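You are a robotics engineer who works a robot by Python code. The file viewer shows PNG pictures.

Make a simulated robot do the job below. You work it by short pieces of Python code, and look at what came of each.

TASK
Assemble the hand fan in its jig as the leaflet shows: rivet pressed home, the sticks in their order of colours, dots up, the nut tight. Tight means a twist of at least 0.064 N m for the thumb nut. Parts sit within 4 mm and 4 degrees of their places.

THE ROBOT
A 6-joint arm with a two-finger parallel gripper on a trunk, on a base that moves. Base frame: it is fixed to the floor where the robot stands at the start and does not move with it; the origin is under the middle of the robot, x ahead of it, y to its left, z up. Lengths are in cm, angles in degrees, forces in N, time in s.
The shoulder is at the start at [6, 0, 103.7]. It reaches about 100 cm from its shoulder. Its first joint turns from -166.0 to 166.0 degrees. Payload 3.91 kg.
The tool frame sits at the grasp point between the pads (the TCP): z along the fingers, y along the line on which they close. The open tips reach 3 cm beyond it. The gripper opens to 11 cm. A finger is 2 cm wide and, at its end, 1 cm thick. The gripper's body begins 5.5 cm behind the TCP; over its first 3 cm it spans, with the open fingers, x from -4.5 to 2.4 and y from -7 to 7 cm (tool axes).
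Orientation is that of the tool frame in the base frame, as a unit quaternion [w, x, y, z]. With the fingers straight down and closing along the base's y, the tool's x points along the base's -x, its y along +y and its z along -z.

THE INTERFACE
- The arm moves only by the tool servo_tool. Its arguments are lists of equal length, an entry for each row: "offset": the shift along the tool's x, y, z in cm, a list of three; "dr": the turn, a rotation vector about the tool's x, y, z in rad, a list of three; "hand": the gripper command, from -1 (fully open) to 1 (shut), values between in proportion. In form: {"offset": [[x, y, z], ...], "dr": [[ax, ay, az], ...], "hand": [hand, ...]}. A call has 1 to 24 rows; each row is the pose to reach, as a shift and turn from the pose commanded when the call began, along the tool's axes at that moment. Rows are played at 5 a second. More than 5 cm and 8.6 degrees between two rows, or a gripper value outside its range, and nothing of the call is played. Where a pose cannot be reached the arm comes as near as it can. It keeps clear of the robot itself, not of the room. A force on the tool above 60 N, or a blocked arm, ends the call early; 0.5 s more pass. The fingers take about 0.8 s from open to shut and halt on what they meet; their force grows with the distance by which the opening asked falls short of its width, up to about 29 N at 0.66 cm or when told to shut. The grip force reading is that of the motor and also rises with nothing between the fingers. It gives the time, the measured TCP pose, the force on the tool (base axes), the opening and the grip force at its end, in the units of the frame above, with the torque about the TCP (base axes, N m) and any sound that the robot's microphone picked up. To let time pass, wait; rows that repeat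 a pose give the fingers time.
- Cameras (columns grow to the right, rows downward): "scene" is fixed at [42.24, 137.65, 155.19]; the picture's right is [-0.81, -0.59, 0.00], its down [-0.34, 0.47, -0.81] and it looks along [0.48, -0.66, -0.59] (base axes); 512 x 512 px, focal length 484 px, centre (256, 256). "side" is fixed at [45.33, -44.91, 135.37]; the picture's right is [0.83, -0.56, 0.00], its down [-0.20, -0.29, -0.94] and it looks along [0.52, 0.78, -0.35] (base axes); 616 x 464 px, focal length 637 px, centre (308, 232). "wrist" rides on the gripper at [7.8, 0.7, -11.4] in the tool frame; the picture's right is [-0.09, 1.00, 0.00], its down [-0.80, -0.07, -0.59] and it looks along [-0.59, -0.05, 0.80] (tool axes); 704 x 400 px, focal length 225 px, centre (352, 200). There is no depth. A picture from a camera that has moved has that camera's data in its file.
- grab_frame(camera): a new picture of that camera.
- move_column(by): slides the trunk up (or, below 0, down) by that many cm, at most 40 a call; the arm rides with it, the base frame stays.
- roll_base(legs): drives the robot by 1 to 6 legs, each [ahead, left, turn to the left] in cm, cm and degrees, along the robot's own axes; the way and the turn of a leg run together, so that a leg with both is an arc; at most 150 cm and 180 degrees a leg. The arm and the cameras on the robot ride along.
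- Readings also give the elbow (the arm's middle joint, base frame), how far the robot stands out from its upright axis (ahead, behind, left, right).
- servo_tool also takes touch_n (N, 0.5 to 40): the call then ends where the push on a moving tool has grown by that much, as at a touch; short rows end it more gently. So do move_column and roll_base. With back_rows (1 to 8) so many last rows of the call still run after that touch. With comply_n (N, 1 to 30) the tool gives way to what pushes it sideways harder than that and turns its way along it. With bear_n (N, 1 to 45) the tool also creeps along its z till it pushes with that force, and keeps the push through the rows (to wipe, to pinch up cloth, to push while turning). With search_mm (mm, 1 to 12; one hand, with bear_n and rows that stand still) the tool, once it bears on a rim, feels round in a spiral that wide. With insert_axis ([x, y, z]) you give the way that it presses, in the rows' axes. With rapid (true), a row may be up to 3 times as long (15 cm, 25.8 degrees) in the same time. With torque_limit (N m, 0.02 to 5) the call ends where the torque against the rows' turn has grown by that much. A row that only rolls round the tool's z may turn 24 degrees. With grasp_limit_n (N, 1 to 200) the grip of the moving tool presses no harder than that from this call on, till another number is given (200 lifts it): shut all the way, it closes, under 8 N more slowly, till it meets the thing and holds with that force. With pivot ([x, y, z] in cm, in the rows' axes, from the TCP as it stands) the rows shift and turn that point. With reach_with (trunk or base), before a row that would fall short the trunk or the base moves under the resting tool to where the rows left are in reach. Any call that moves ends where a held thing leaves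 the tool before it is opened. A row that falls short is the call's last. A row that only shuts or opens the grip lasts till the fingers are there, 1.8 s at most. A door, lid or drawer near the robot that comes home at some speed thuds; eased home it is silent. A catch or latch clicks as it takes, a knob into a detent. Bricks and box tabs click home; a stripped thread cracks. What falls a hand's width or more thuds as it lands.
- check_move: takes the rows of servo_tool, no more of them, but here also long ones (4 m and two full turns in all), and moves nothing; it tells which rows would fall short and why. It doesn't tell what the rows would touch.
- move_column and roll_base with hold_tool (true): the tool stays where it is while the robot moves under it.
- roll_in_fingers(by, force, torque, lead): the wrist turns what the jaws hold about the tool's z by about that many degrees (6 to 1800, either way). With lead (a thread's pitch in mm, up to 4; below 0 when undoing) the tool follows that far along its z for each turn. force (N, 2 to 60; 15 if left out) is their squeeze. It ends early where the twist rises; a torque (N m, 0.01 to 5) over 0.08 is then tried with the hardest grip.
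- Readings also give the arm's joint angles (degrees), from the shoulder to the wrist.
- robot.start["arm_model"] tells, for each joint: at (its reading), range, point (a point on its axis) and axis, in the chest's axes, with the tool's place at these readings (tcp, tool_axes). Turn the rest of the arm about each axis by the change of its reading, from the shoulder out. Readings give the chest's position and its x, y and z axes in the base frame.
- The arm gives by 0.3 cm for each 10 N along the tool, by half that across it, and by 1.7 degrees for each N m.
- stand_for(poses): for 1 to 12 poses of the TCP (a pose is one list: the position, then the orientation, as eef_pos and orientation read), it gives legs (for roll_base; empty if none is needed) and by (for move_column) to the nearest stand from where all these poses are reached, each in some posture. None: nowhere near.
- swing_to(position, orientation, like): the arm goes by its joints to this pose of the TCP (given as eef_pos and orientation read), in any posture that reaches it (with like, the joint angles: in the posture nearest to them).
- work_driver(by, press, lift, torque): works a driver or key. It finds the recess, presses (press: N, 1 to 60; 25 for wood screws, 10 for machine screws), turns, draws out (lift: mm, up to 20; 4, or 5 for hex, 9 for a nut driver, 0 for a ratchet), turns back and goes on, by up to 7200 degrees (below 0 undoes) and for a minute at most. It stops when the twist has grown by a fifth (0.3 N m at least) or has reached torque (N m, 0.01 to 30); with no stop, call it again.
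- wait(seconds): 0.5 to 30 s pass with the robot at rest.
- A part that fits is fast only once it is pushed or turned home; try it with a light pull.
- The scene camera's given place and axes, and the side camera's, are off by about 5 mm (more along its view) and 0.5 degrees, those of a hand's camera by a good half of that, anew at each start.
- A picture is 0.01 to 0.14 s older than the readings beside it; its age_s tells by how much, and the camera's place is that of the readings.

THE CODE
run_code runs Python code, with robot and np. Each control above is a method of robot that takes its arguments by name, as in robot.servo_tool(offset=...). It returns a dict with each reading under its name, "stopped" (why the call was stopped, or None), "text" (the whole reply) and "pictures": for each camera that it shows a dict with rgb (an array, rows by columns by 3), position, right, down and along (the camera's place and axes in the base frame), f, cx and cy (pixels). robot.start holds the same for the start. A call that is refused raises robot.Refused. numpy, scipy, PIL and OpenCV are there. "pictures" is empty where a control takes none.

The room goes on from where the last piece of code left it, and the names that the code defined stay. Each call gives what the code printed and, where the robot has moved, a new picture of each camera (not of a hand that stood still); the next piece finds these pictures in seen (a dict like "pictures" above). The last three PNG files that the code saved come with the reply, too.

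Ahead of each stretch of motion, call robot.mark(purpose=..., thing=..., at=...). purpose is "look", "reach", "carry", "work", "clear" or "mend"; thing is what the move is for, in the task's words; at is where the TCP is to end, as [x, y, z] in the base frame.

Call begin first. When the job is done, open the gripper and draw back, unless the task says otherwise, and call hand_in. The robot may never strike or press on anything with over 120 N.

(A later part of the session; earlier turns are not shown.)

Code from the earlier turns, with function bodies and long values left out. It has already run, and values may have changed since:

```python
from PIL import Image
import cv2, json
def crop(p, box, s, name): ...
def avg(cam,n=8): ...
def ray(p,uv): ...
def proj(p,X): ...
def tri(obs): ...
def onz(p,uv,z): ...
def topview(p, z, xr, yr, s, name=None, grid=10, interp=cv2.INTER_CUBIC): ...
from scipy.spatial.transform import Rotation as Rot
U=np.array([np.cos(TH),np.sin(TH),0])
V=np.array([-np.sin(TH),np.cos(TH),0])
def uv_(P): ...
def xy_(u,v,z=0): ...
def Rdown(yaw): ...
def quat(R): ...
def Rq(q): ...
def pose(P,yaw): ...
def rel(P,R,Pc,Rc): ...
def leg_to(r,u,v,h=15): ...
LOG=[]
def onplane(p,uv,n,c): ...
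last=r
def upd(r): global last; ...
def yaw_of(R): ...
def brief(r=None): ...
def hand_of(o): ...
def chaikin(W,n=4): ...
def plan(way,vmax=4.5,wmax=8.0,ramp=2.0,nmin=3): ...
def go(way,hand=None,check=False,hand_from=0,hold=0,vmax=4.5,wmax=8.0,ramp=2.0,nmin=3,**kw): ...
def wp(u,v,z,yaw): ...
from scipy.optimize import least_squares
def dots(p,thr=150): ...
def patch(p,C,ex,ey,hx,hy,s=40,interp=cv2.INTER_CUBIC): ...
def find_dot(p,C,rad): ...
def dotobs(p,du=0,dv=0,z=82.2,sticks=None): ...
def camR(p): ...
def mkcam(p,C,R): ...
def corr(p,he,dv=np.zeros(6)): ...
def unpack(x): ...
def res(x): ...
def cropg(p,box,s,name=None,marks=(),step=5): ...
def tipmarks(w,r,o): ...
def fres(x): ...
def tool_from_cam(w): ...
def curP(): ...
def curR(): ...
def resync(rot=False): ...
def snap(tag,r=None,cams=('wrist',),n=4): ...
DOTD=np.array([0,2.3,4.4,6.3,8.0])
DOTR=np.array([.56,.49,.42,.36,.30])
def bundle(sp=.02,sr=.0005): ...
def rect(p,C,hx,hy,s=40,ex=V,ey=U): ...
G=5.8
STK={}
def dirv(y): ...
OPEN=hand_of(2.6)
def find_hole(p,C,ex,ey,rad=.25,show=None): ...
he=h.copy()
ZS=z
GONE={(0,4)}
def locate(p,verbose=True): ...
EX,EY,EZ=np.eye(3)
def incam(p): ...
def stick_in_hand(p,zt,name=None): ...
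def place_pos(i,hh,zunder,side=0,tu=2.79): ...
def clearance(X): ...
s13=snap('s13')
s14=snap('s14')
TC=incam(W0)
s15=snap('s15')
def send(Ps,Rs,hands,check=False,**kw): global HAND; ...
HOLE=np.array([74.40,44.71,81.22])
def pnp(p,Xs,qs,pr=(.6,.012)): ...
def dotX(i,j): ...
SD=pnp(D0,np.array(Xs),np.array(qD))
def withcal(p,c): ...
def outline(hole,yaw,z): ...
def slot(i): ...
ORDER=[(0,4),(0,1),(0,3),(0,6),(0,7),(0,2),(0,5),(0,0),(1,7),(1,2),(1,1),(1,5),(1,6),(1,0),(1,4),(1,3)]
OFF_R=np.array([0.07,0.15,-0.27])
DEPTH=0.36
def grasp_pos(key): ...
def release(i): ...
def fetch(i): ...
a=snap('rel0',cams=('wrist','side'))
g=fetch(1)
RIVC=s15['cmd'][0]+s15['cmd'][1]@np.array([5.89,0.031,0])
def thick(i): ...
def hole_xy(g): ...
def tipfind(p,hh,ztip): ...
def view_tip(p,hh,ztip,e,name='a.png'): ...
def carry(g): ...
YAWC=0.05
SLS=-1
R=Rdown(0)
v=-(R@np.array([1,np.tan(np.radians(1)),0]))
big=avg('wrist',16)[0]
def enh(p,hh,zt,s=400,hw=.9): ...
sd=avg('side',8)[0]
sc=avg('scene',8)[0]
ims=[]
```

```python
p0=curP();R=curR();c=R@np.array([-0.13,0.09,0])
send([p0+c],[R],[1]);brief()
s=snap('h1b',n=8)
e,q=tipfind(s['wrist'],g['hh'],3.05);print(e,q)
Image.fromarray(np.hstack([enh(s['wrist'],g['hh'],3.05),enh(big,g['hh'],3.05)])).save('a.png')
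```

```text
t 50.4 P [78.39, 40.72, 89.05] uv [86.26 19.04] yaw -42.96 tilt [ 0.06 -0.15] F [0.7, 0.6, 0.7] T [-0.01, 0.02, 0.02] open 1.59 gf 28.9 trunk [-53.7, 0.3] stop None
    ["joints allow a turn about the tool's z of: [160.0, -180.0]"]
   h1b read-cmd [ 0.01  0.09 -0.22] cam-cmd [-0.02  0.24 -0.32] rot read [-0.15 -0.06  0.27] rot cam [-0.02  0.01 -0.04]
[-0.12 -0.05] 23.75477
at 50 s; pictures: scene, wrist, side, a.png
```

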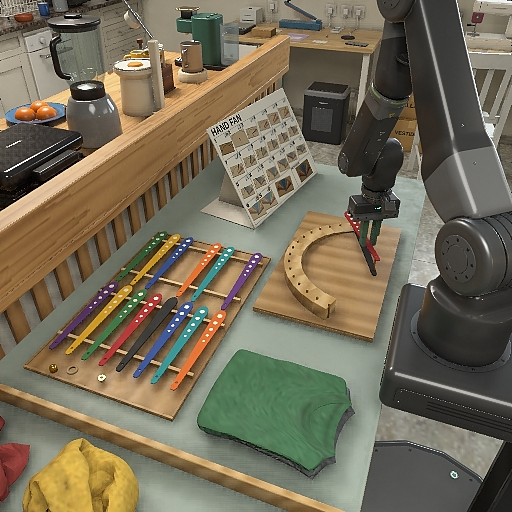

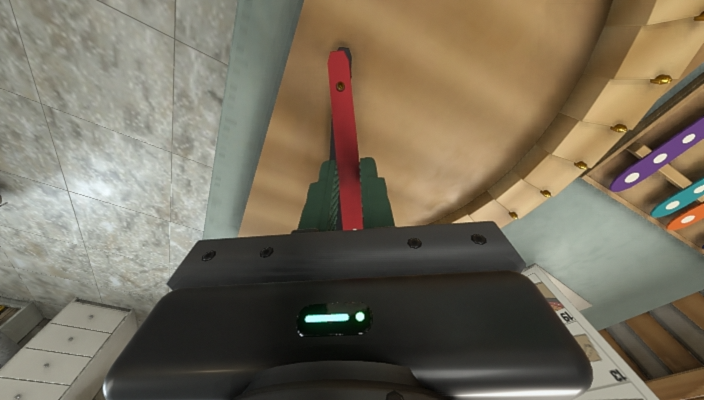

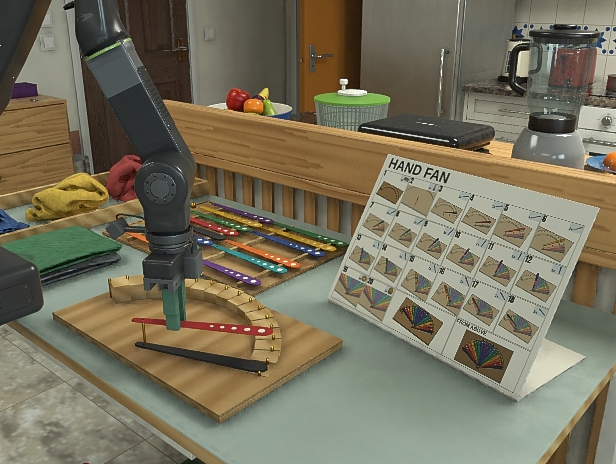

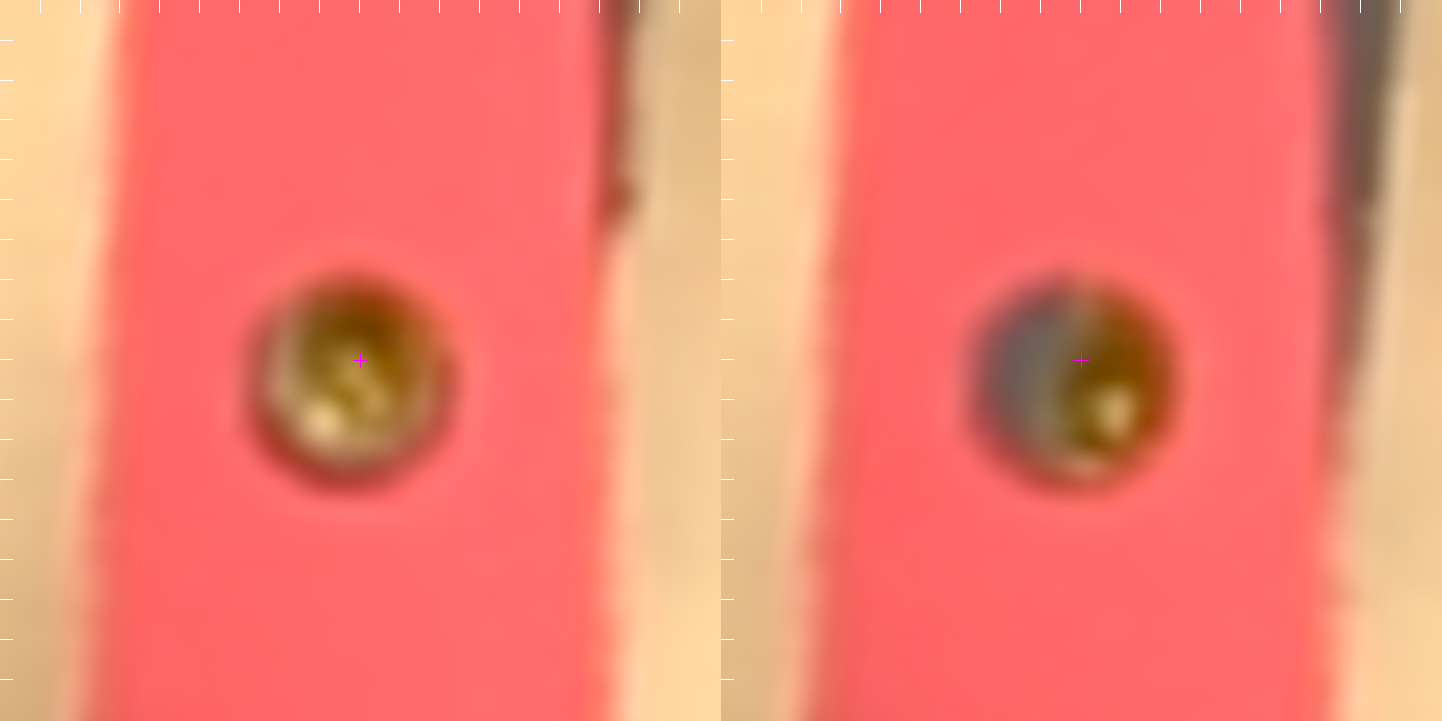

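```python
def descend(g,e,zend,touch=3):
    p0=curP();R=curR();c=R@np.r_[e,0];D=p0[2]-zend
    ds=[0.1,0.3,0.55]
    while D-ds[-1]>0.85: ds.append(ds[-1]+.48)
    rest=D-ds[-1];ds+=[ds[-1]+rest*.5,ds[-1]+rest*.83,D]
    Ps=[p0+c-[0,0,d] for d in ds]
    send(Ps,[R]*len(Ps),[1]*len(Ps),touch_n=touch);brief();print('   rows',len(ds),'cmd',curP(),'zend %.2f'%zend)
    s=snap('d%d'%g['i'],cams=('wrist','side'));g['d']=s
    ztip=g['ztip']-(p0[2]-curP()[2])
    im,A,B,ok=patch(incam(s['wrist']),[g['hh'][0],g['hh'][1],ztip],EX,EY,.4,.4,100)
    e2,q=tipfind(s['wrist'],g['hh'],ztip);print('   tip at the end',e2,'score %.0f'%q,'ztip %.2f'%ztip)
    return e2
descend(g,[-0.03,-0.02],84.75)
cropg(g['d']['wrist'],(315,40,365,115),12,'a.png');
cropg(g['d']['side'],(130,315,290,390),10,'b.png',marks=proj(SD,outline(HOLE,slot(1),81.9)));
```

```text
[z resynced]
t 53.4 P [78.46, 40.56, 85.17] uv [86.28 18.87] yaw -43.18 tilt [0. 0.] F [-0.5, 0.7, 0.3] T [0.04, -0.02, 0.0] open 1.59 gf 29.2 trunk [-53.7, 0.3] stop stopped in row 13: the force on the tool changed by as much as was asked; the commanded pose now lies on the row's line, as far along as the tool got
    ["joints allow a turn about the tool's z of: [160.0, -180.0]", 'heard: pop', "stopped in row 13: the force on the tool changed by as much as was asked; the commanded pose now lies on the row's line, as far along as the tool got"]
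   rows 13 cmd [78.387 40.597 85.389] zend 84.75
   d1 read-cmd [ 0.07 -0.04 -0.22] cam-cmd [ 0.11  0.01 -0.49] rot read [0.   0.   0.06] rot cam [ 0.04  0.02 -0.11]
   tip at the end [-0.2  -0.13] score 56 ztip -0.65
at 53 s; pictures: scene, wrist, side, a.png, b.png
```

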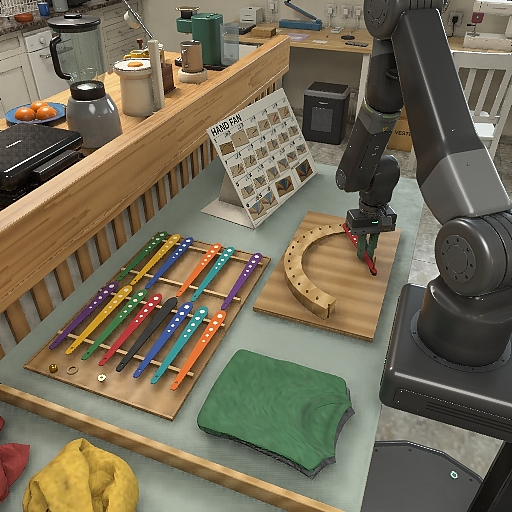

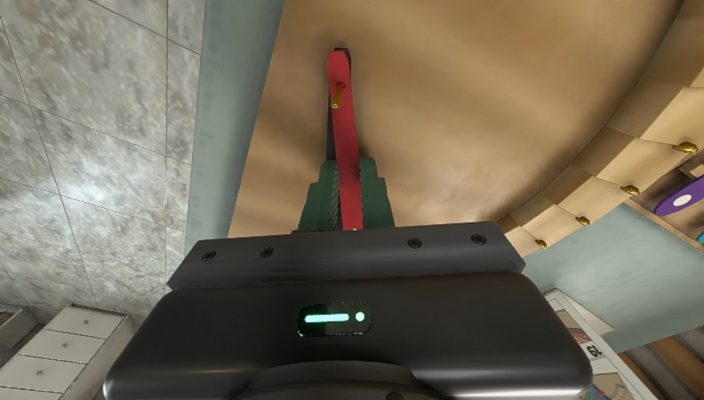

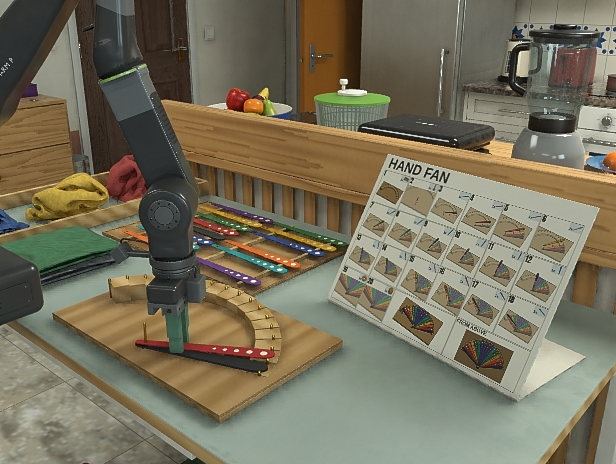

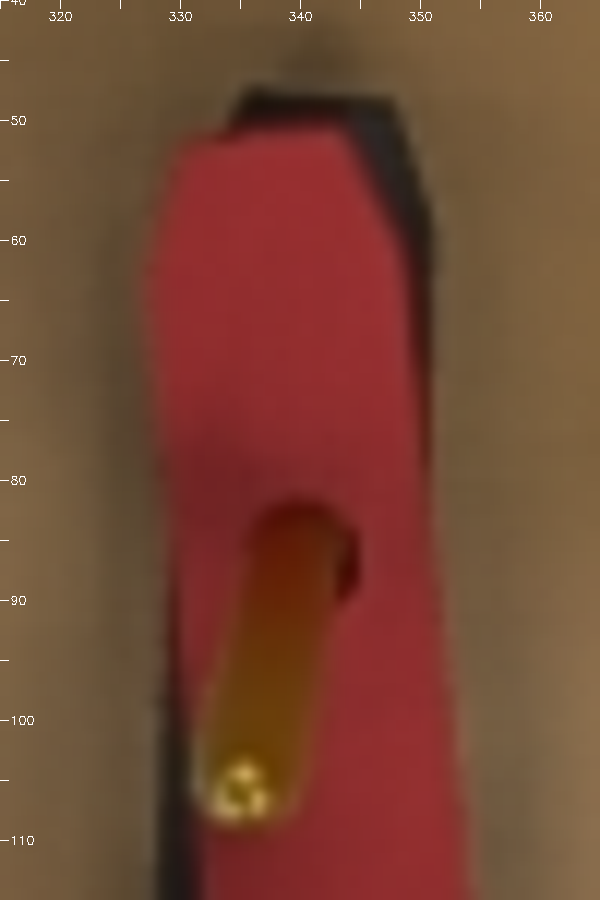

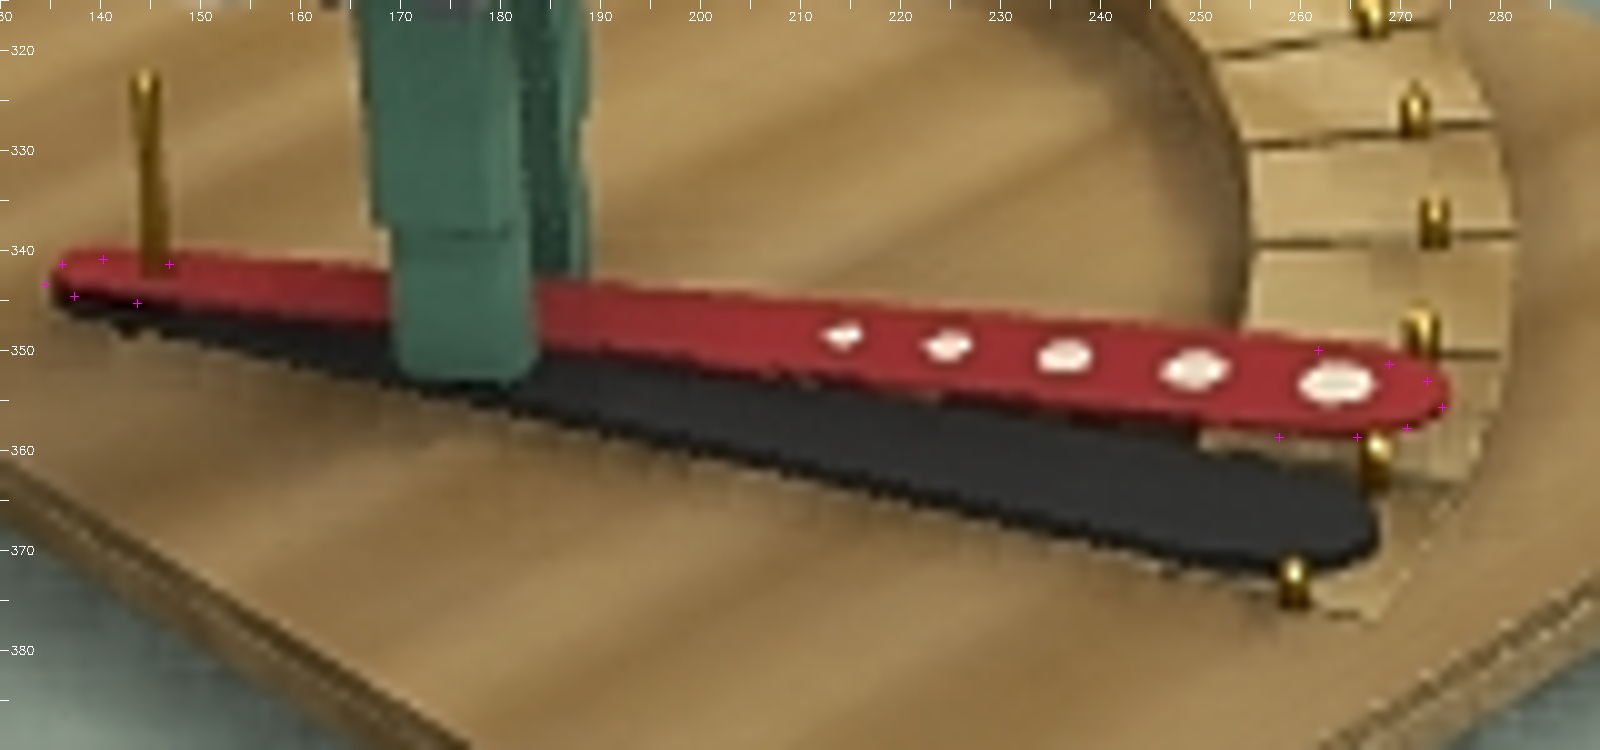

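```python
release(1);brief()
a=snap('rel1',cams=('wrist','side','scene'),n=8)
ref=[l for l in LOG if l['tag']=='rel0'][0]
Image.fromarray(np.hstack([cropg(ref['side'],(130,315,160,355),20),cropg(g['d']['side'],(130,315,160,355),20),cropg(a['side'],(130,315,160,355),20)])).save('b.png')
Image.fromarray(np.hstack([cropg(ref['wrist'],(315,40,365,115),11),cropg(g['d']['wrist'],(315,40,365,115),11),cropg(a['wrist'],(315,40,365,115),11)])).save('a.png')
cropg(a['scene'],(355,245,395,285),18,'c.png');
```

```text
t 54.2 P [78.48, 40.57, 85.13] uv [86.31 18.88] yaw -43.18 tilt [-0.04 -0.11] F [-0.4, -1.3, 0.8] T [-0.02, 0.0, 0.01] open 2.57 gf 0.2 trunk [-53.7, 0.3] stop None
    ['mean force: [-0.17, -0.01, 0.7]', "joints allow a turn about the tool's z of: [160.0, -180.0]"]
   rel1 read-cmd [ 0.09 -0.03 -0.26] cam-cmd [ 0.13  0.01 -0.54] rot read [-0.11  0.04  0.06] rot cam [ 0.07  0.08 -0.11]
at 54 s; pictures: scene, wrist, side, b.png, a.png, c.png
```

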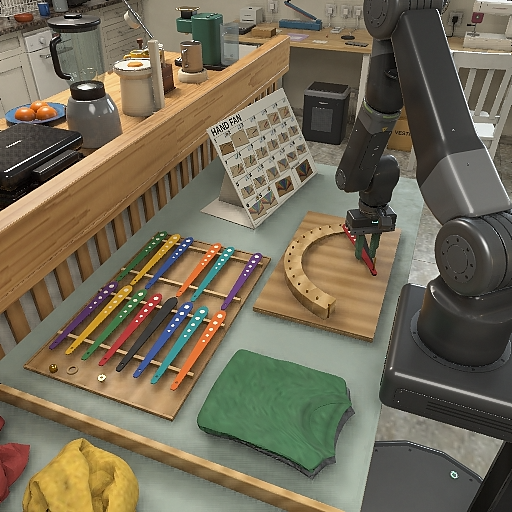

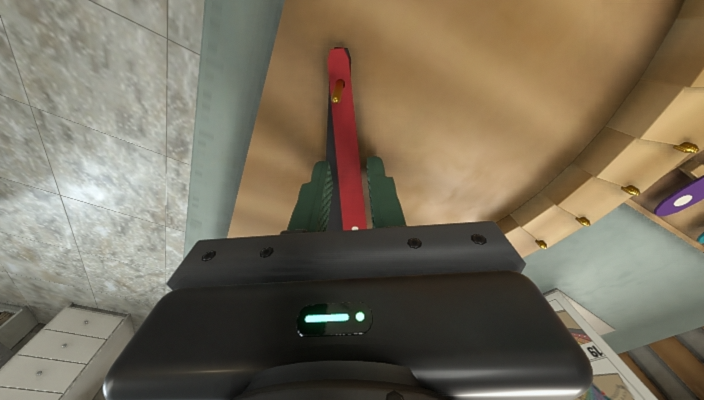

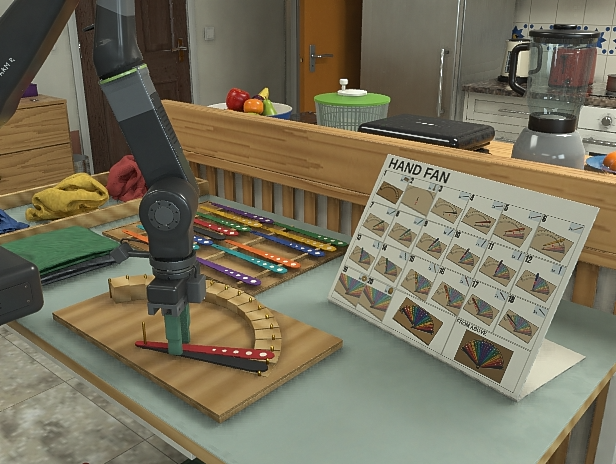

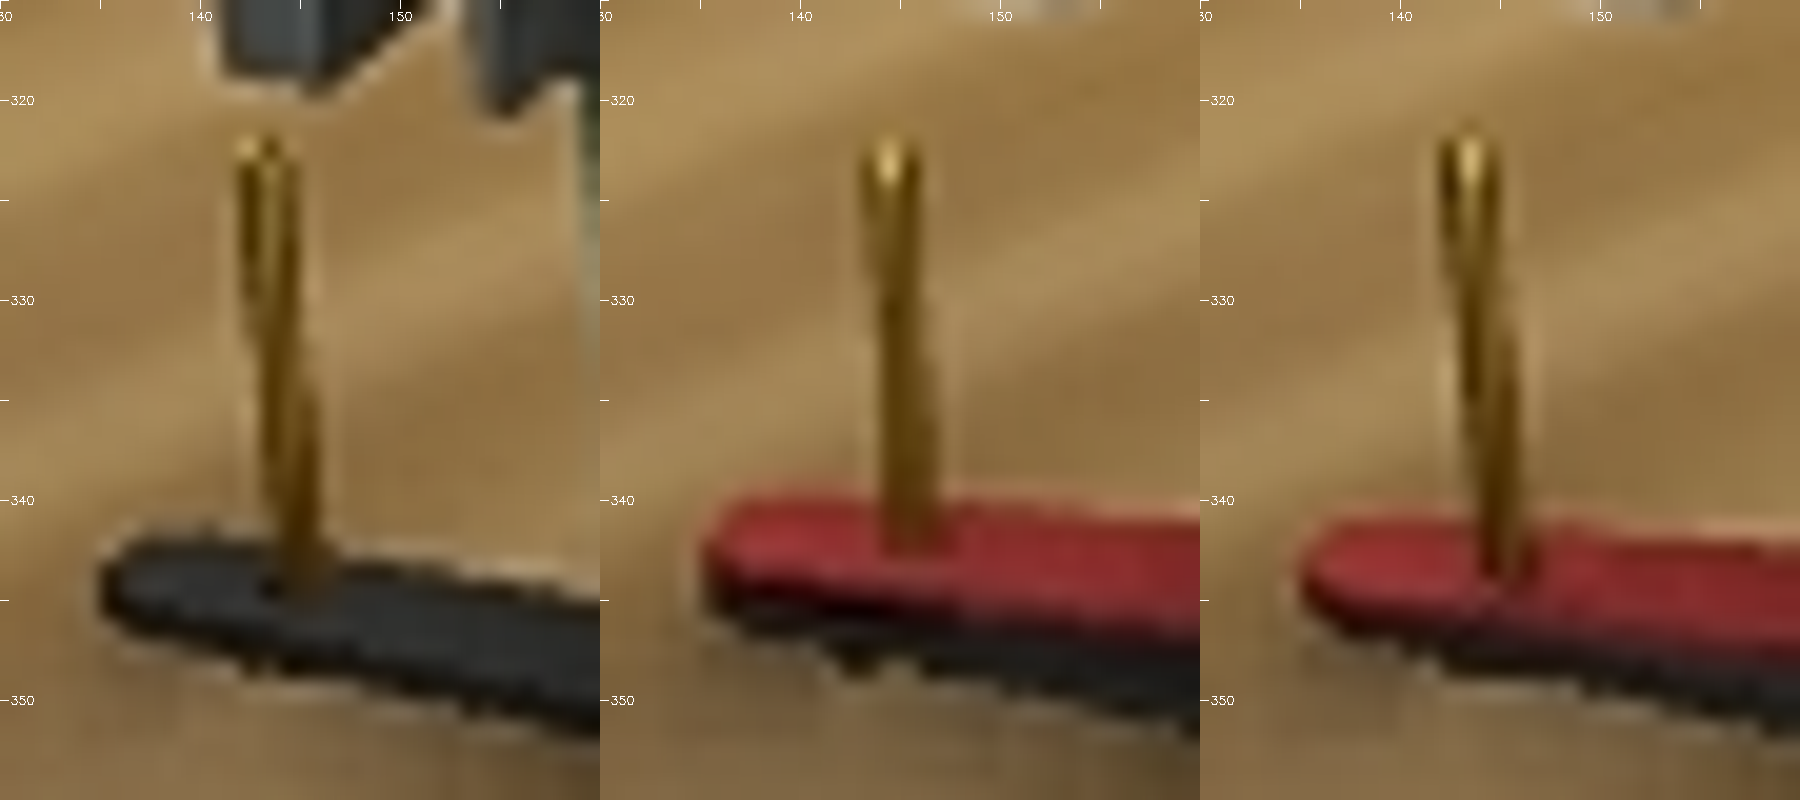

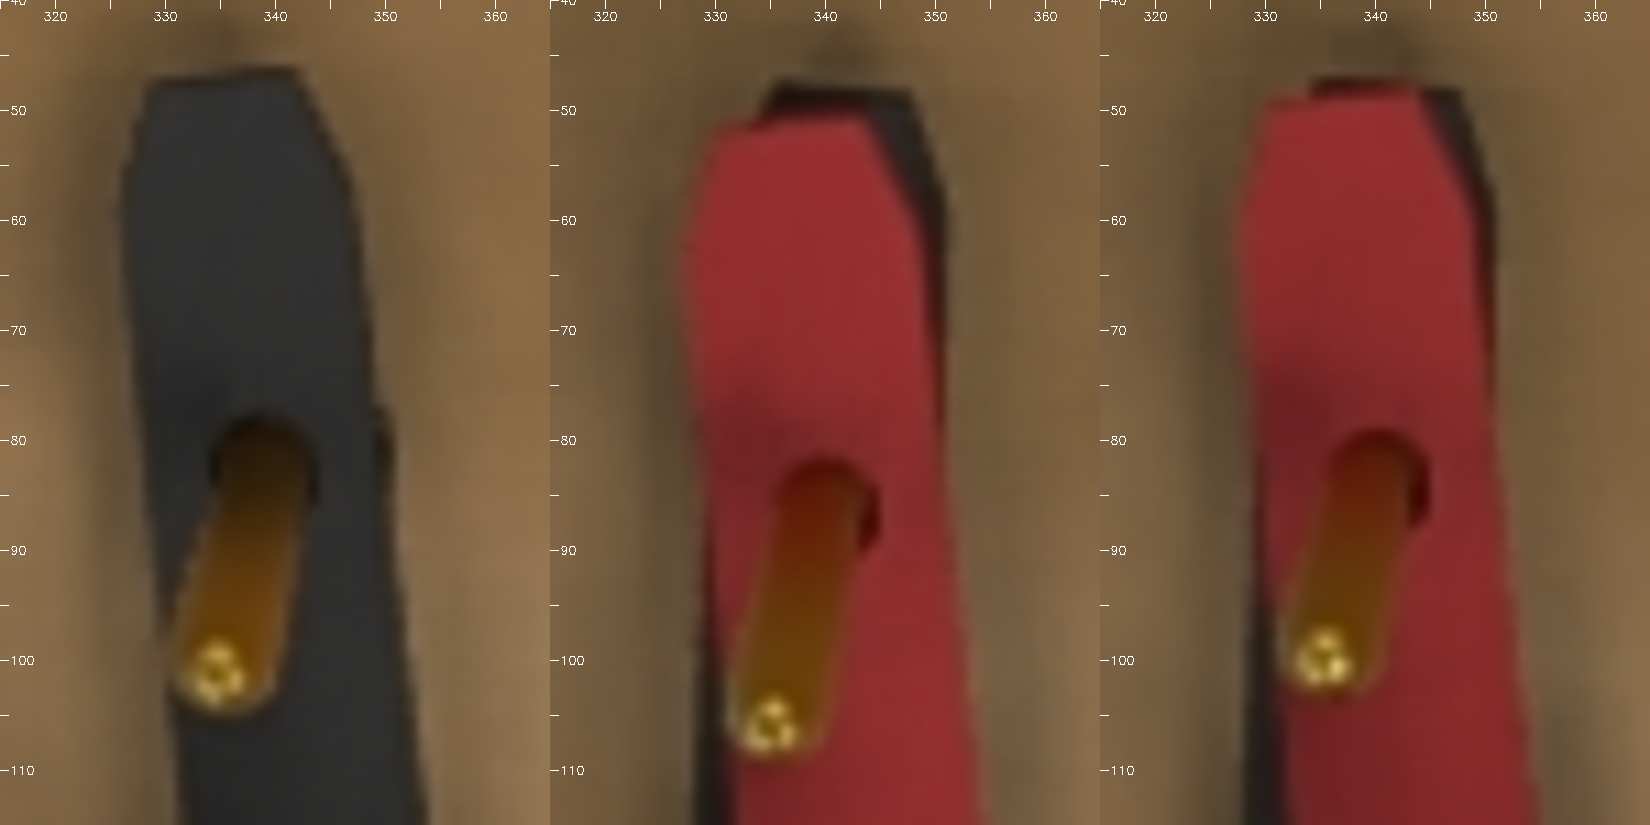

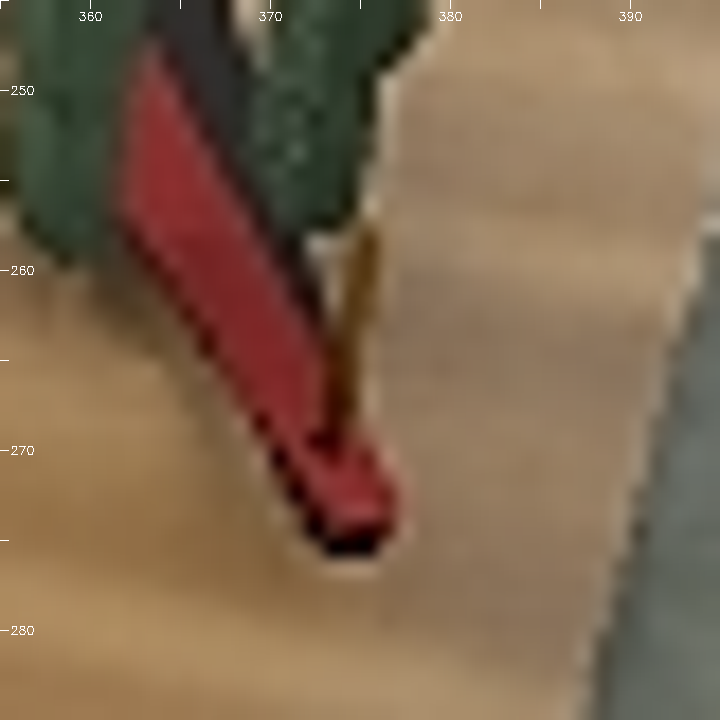

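```python
w=a['wrist'];tp=onplane(TC,(335.4,99.9),EZ,-0.92);print('tip in tool',tp, 'hole was',g['hh'])
tp0=onplane(TC,(334.7,101.3),EZ,-1.4);print('rel0 tip in tool',tp0)
p0=curP();R=curR();yw=yaw_of(R)
tgt=p0+R@np.r_[tp[:2],0]+[0,0,1.45]
robot.mark(purpose='mend',thing='rivet',at=tgt.tolist())
way=[list(p0+[0,0,1.9])+[yw],list(tgt+[0,0,.5])+[yw],list(tgt)+[yw]]
go(way,vmax=1.6,ramp=3,hand=hand_of(1.6),hand_from=3);brief()
m=snap('mend1',cams=('wrist','side'),n=6)
cropg(m['wrist'],(320,140,380,215),13,'a.png',marks=[proj(TC,[0,0,zz]) for zz in (0.5,2,3,4.3)]);
cropg(m['side'],(120,305,180,360),14,'b.png');
```

```text
tip in tool [ 5.787  0.011 -0.92 ] hole was [5.66  0.065]
rel0 tip in tool [ 5.841  0.018 -1.4  ]
t 56.2 P [74.44, 44.66, 86.57] uv [83.46 23.87] yaw -43.18 tilt [0. 0.] F [0.1, 0.5, 0.5] T [0.03, 0.02, 0.01] open 1.57 gf 0.0 trunk [-53.7, 0.3] stop None
    ["joints allow a turn about the tool's z of: [160.0, -180.0]"]
   mend1 read-cmd [ 0.26  0.09 -0.27] cam-cmd [ 0.13 -0.   -0.35] rot read [0.   0.   0.06] rot cam [ 0.13  0.05 -0.07]
at 56 s; pictures: scene, wrist, side, a.png, b.png
```

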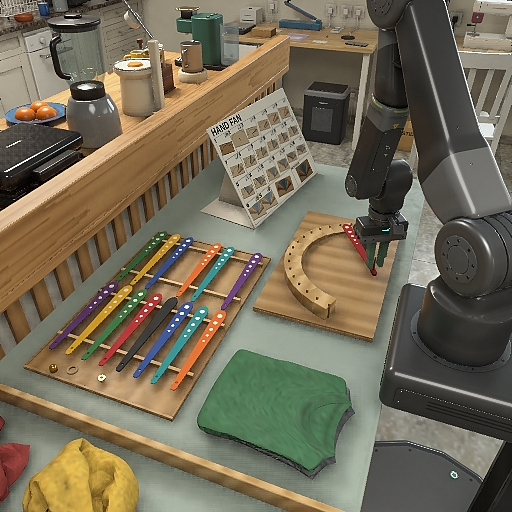

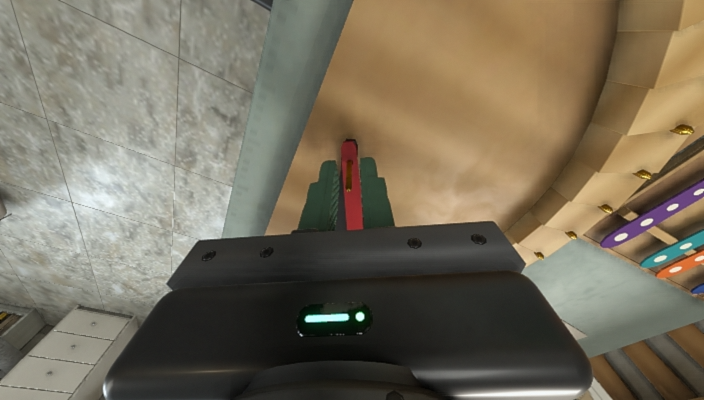

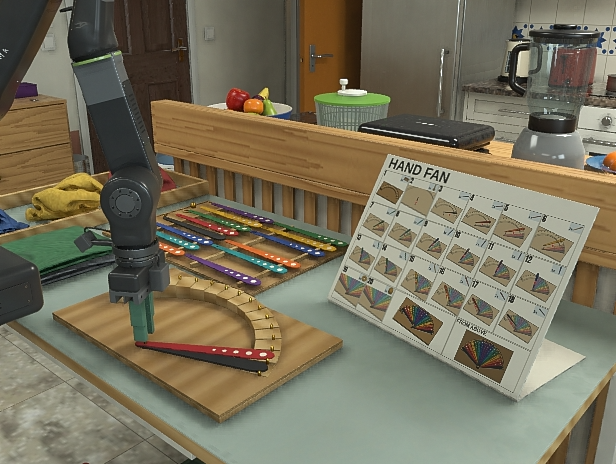

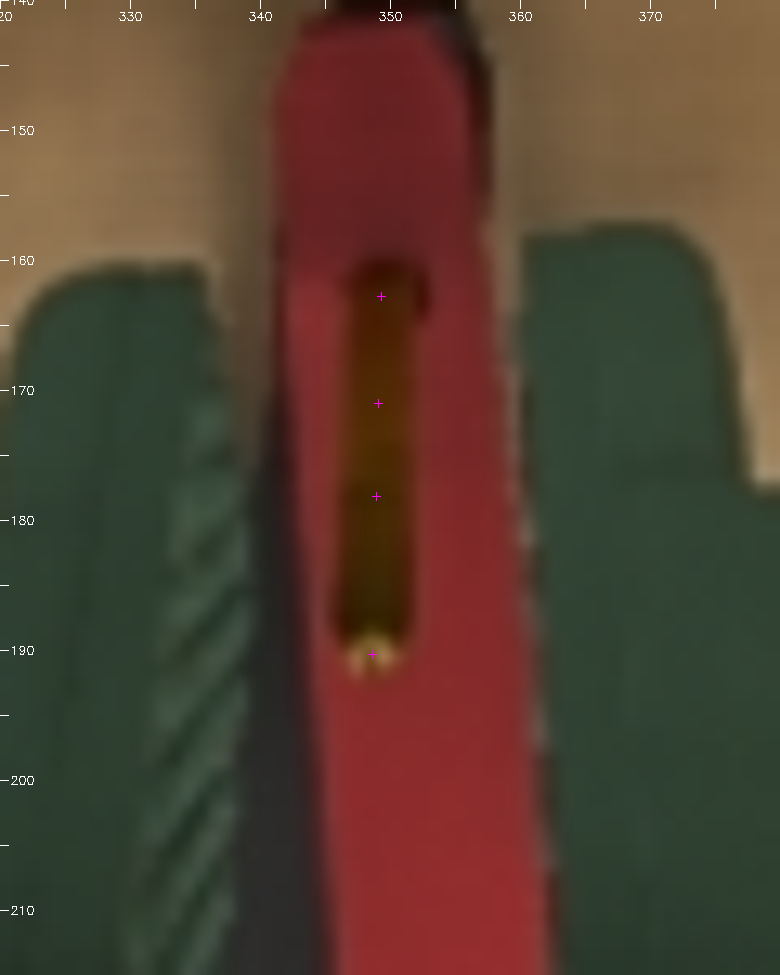

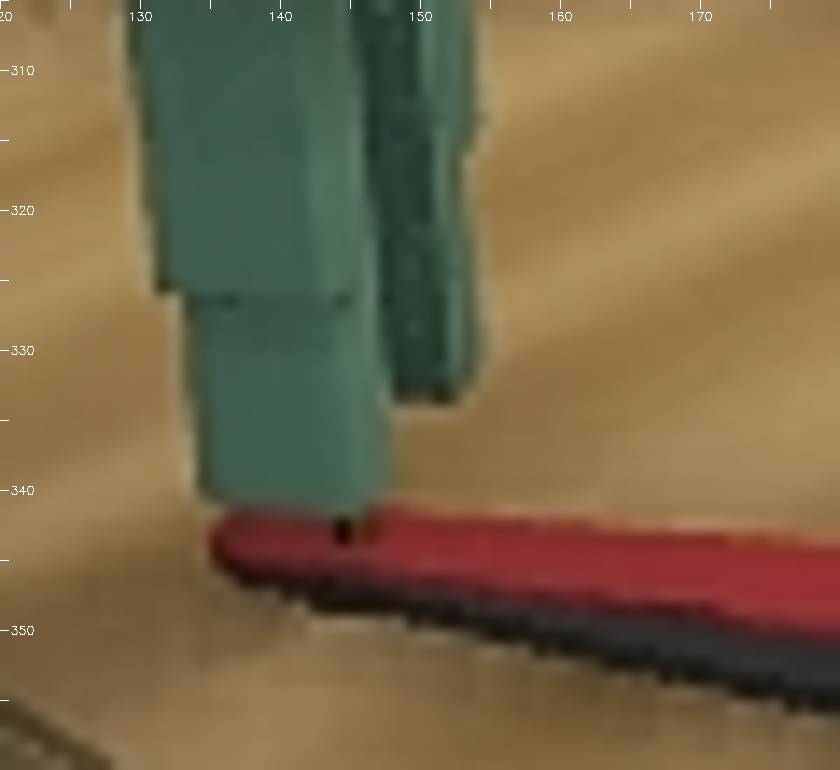

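```python
p0=curP()+curR()@np.array([0,0.03,0]);R=curR()
send([p0],[R],[1]);brief()
Ps=[p0-[0,0,d] for d in (.15,.3,.42,.52,.6,.6)]
send(Ps,[R]*6,[1]*6);brief()
m2=snap('mend2',cams=('wrist','side'),n=6)
cropg(m2['wrist'],(320,140,380,215),13,'a.png',marks=[proj(TC,[0,0,zz]) for zz in (0.5,2,3,4.3)]);
```

```text
t 57.0 P [74.41, 44.68, 86.52] uv [83.44 23.9 ] yaw -43.07 tilt [-0.06  0.15] F [-0.8, 0.9, 0.0] T [0.02, 0.02, -0.02] open 0.29 gf 29.2 trunk [-53.7, 0.3] stop None
    ["joints allow a turn about the tool's z of: [160.0, -180.0]", 'heard: snap']
t 58.5 P [74.35, 44.61, 86.5] uv [83.36 23.85] yaw -43.07 tilt [-0.15 -0.06] F [-1.1, -0.2, 16.7] T [0.01, 0.02, -0.05] open 0.29 gf 28.8 trunk [-53.7, 0.3] stop None
    ["joints allow a turn about the tool's z of: [160.0, -180.0]"]
   mend2 read-cmd [0.15 0.02 0.26] cam-cmd [-0.02  0.14 -0.01] rot read [-0.06  0.15  0.16] rot cam [ 0.11  0.09 -0.06]
at 59 s; pictures: scene, wrist, side, a.png
```

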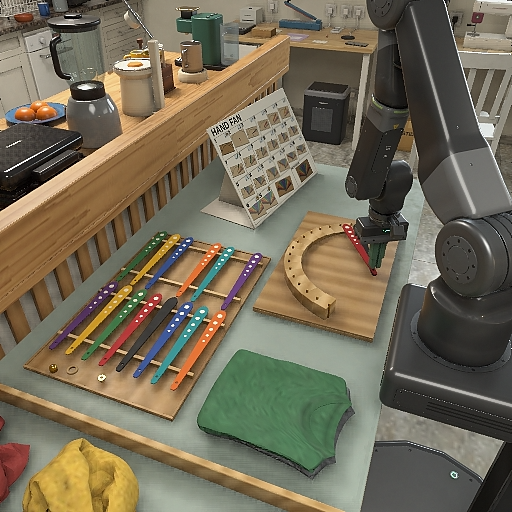

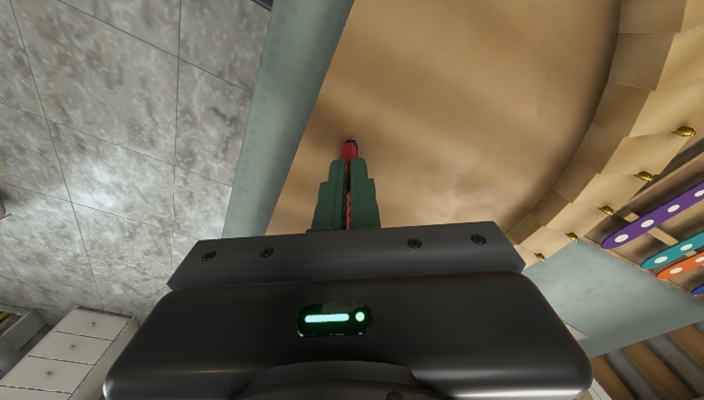

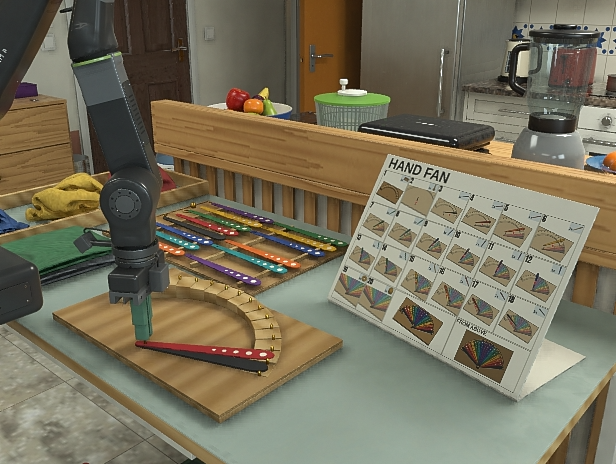

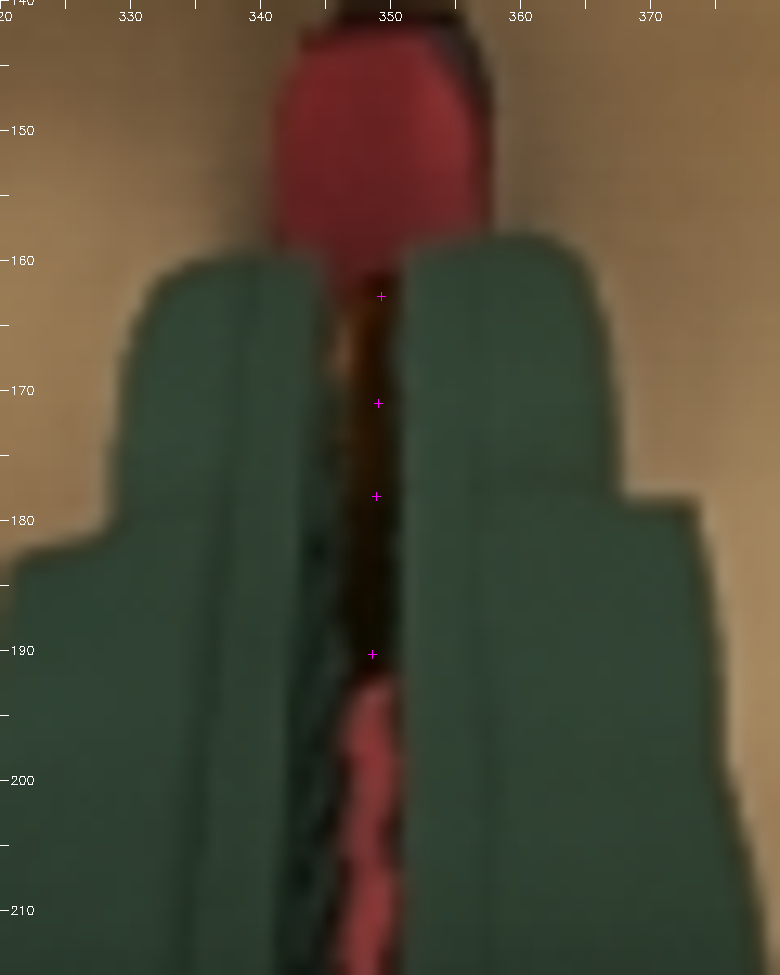

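```python
ZB=81.22
def edge_points(c,u0=79.4):
    """points (pixels) on the board's near top edge"""
    im,A,B,ok=patch(c,xy_(u0,23.9,ZB),U,V,1.0,21,25,cv2.INTER_LINEAR)
    out=[]
    for r0 in range(12,im.shape[0]-12,25):
        blk=im[r0-10:r0+11];okk=ok[r0-10:r0+11].all()
        if not okk: continue
        row=blk.mean(0);a=A[0];gr=row[:,0]-row[:,1]
        L=row[a<-.6].mean(0);Rr=row[a>.6].mean(0)
        if not(L[1]-L[0]>3 and L[1]>70 and Rr[0]-Rr[1]>18 and Rr[1]-Rr[2]>18 and Rr[0]-Rr[1]<60): continue
        if blk[:,a<-.6].std((0,1)).max()>9 or blk[:,a>.6].std((0,1)).max()>9: continue
        th=(gr[a<-.6].mean()+gr[a>.6].mean())/2;i=np.argmax(gr>th)
        if i==0: continue
        x=np.interp(th,gr[i-1:i+1],a[i-1:i+1])
        out.append(proj(c,xy_(u0+x,23.9+B[r0,0],ZB)))
    return np.array(out).reshape(-1,2)
def ztop_stick(i): return ZB+.33+.2*i+(.1 if i==15 else 0)
RD=19.5-DOTD
def placed_dot(par,i,j,riv):
    d=dirv(slot(i)+par[2]);return np.array([riv[0]+par[0],riv[1]+par[1],ztop_stick(i)+par[3]+par[4]*RD[j]/20])+RD[j]*d
PAR={}
RIV=np.array([74.40,44.71,85.8]);EDGE=np.array([79.4,0.])
def features(s,nplaced,gone):
    c=corr(s['wrist'],he);f={}
    f['rack']=[(dotX(i,j),q) for i,j,q,_ in dotobs(c,z=ZS,sticks=[k for k in STK if k not in gone])]
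    f['edge']=edge_points(c)
    f['dots']=[]
    for i in range(1,min(nplaced,15)):
        for j in range(5):
            X=placed_dot(PAR.get(i,np.zeros(5)),i,j,RIV)
            if (X-c['position'])@c['along']<3: continue
            o=find_dot(c,X,DOTR[j])
            if o is not None and np.linalg.norm(onz(c,o[0],X[2])-X)<.6: f['dots'].append((i,j,o[0]))
    f['tip']=None
    s['f']=f;return f
def jig_bundle(ss,free_riv=True,verbose=True):
    global RIV,EDGE
    st_=sorted({i for s in ss for i,j,q in s['f']['dots']});n=len(ss)
    def un(x): return x[:3],x[3:5],x[5:5+6*n].reshape(n,6),dict(zip(st_,x[5+6*n:].reshape(-1,5)))
    def res(x):
        riv,ed,dv,par=un(x);R=[]
        for s,d in zip(ss,dv):
            c=corr(s['wrist'],he,d);f=s['f']
            if f['rack']: R.append(((proj(c,np.array([a for a,b in f['rack']]))-np.array([b for a,b in f['rack']]))/.2).ravel())
            if f['dots']: R.append(((proj(c,np.array([placed_dot(par[i],i,j,riv) for i,j,q in f['dots']]))-np.array([q for i,j,q in f['dots']]))/.15).ravel())
            for q in f['edge']:
                X=uv_(onz(c,q,ZB));R.append([(X[0]-ed[0]-ed[1]*(X[1]-23.9))/.025])
            if f['tip'] is not None: R.append((proj(c,riv)-f['tip'])/.25)
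            R.append(d/np.r_[[.08]*3,[.0015]*3])
        for i in st_: R.append(par[i]/[.04,.04,1,.06,.04])
        R.append((riv-RIV)/(.1 if free_riv else 1e-3));R.append((ed-EDGE)/([.3,.005] if free_riv else [1e-3,1e-5]))
        return np.concatenate(R)
    x0=np.r_[RIV,EDGE,np.ravel([s.get('dv',np.zeros(6)) for s in ss]),np.ravel([PAR.get(i,np.zeros(5)) for i in st_])]
    so=least_squares(res,x0,loss='soft_l1',x_scale='jac');riv,ed,dv,par=un(so.x)
    if free_riv: RIV=riv.copy();EDGE=ed.copy()
    PAR.update({i:p.copy() for i,p in par.items()})
    for s,d in zip(ss,dv):
        s['dv']=d.copy();c=corr(s['wrist'],he,d);P,R=tool_from_cam(c);s['true']=(P,R);s['riv_tool']=R.T@(riv-P);f=s['f']
        if verbose: print('  ',s['tag'],'n',len(f['rack']),len(f['edge']),len(f['dots']),'true-cmd',(P-s['cmd'][0]).round(2),'rot',np.degrees(Rot.from_matrix(R@s['cmd'][1].T).as_rotvec()).round(2),'rivet in tool',s['riv_tool'].round(3),'tip res',None if f['tip'] is None else (proj(c,riv)-f['tip']).round(2))
    if verbose: print('   RIV',RIV,'EDGE',EDGE,'med',np.median(np.abs(so.fun)).round(2))
T={l['tag']:l for l in LOG}
g0={(0,4)};g1={(0,4),(0,1)}
for t,npl,gn,tip in (('s13',0,g0,(311.35,80.4)),('s14',0,g0,(338.5,83.6)),('s15',0,g0,(338.4,86.2)),('s16',0,g0,(334.9,100.4)),('rel0',1,g0,(334.7,101.3)),('h1',1,g1,None),('h1b',1,g1,None),('d1',1,g1,None),('rel1',2,g1,None),('mend1',2,g1,None),('mend2',2,g1,None)):
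    features(T[t],npl,gn)['tip']=None if tip is None else np.array(tip)
JV=[T[t] for t in ('s13','s14','s15','s16','rel0','h1','h1b','d1','rel1','mend1','mend2')]
jig_bundle(JV);jig_bundle(JV)
```

```text
s13 n 1 21 0 true-cmd [ 0.13 -0.02 -0.26] rot [ 0.23 -0.01 -0.06] rivet in tool [ 6.021 -1.675  3.524] tip res [-0.07 -0.02]
   s14 n 1 20 0 true-cmd [ 0.13  0.11 -0.16] rot [ 0.23 -0.1  -0.11] rivet in tool [ 5.75  -0.064  3.225] tip res [-0.03  0.04]
   s15 n 0 19 0 true-cmd [ 0.16  0.06 -0.24] rot [ 0.32  0.11 -0.1 ] rivet in tool [5.878 0.026 1.664] tip res [0.   0.03]
   s16 n 0 16 0 true-cmd [ 0.14  0.1  -0.1 ] rot [ 0.24  0.02 -0.07] rivet in tool [ 5.844  0.019 -1.257] tip res [ 0.02 -0.01]
   rel0 n 0 16 0 true-cmd [ 0.13  0.13 -0.13] rot [ 0.19 -0.06 -0.06] rivet in tool [ 5.816  0.012 -1.295] tip res [0.08 0.  ]
   h1 n 5 22 0 true-cmd [-0.03  0.18 -0.38] rot [-0.01 -0.05  0.08] rivet in tool [5.437 0.115 3.114] tip res None
   h1b n 5 22 0 true-cmd [-0.02  0.2  -0.32] rot [-0.04  0.03 -0.08] rivet in tool [ 5.558 -0.002  3.174] tip res None
   d1 n 1 17 0 true-cmd [ 0.13  0.06 -0.47] rot [ 0.06  0.   -0.08] rivet in tool [ 5.794  0.012 -0.844] tip res None
   rel1 n 1 17 1 true-cmd [ 0.14  0.07 -0.54] rot [ 0.15  0.03 -0.11] rivet in tool [ 5.79  -0.006 -0.905] tip res None
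   mend1 n 6 19 0 true-cmd [ 0.14  0.1  -0.43] rot [ 0.14  0.12 -0.08] rivet in tool [-0.017 -0.035  0.635] tip res None
   mend2 n 6 19 0 true-cmd [0.07 0.12 0.05] rot [ 0.1   0.07 -0.07] rivet in tool [-0.086 -0.026  0.518] tip res None
   RIV [74.308 44.638 85.769] EDGE [79.315  0.004] med 0.17
   s13 n 1 21 0 true-cmd [ 0.13 -0.02 -0.26] rot [ 0.23 -0.   -0.06] rivet in tool [ 6.015 -1.681  3.562] tip res [-0.06 -0.01]
   s14 n 1 20 0 true-cmd [ 0.12  0.1  -0.16] rot [ 0.23 -0.1  -0.1 ] rivet in tool [ 5.744 -0.067  3.259] tip res [-0.04  0.04]
   s15 n 0 19 0 true-cmd [ 0.15  0.05 -0.24] rot [ 0.32  0.11 -0.1 ] rivet in tool [5.873 0.024 1.694] tip res [-0.    0.03]
   s16 n 0 16 0 true-cmd [ 0.13  0.1  -0.1 ] rot [ 0.24  0.02 -0.07] rivet in tool [ 5.837  0.016 -1.227] tip res [ 0.01 -0.01]
   rel0 n 0 16 0 true-cmd [ 0.13  0.13 -0.13] rot [ 0.19 -0.06 -0.06] rivet in tool [ 5.81   0.009 -1.265] tip res [0.08 0.  ]
   h1 n 5 22 0 true-cmd [-0.03  0.18 -0.38] rot [-0.01 -0.05  0.08] rivet in tool [5.432 0.109 3.15 ] tip res None
   h1b n 5 22 0 true-cmd [-0.03  0.2  -0.32] rot [-0.04  0.03 -0.08] rivet in tool [ 5.552 -0.008  3.21 ] tip res None
   d1 n 1 17 0 true-cmd [ 0.12  0.06 -0.47] rot [ 0.06  0.   -0.08] rivet in tool [ 5.788  0.006 -0.809] tip res None
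   rel1 n 1 17 1 true-cmd [ 0.13  0.07 -0.53] rot [ 0.15  0.03 -0.11] rivet in tool [ 5.785 -0.012 -0.87 ] tip res None
   mend1 n 6 19 0 true-cmd [ 0.14  0.1  -0.43] rot [ 0.14  0.13 -0.08] rivet in tool [-0.023 -0.041  0.671] tip res None
   mend2 n 6 19 0 true-cmd [0.06 0.12 0.05] rot [ 0.1   0.07 -0.07] rivet in tool [-0.092 -0.032  0.553] tip res None
   RIV [74.304 44.629 85.737] EDGE [79.31   0.004] med 0.17
at 59 s; pictures: none, as the robot has not moved
```

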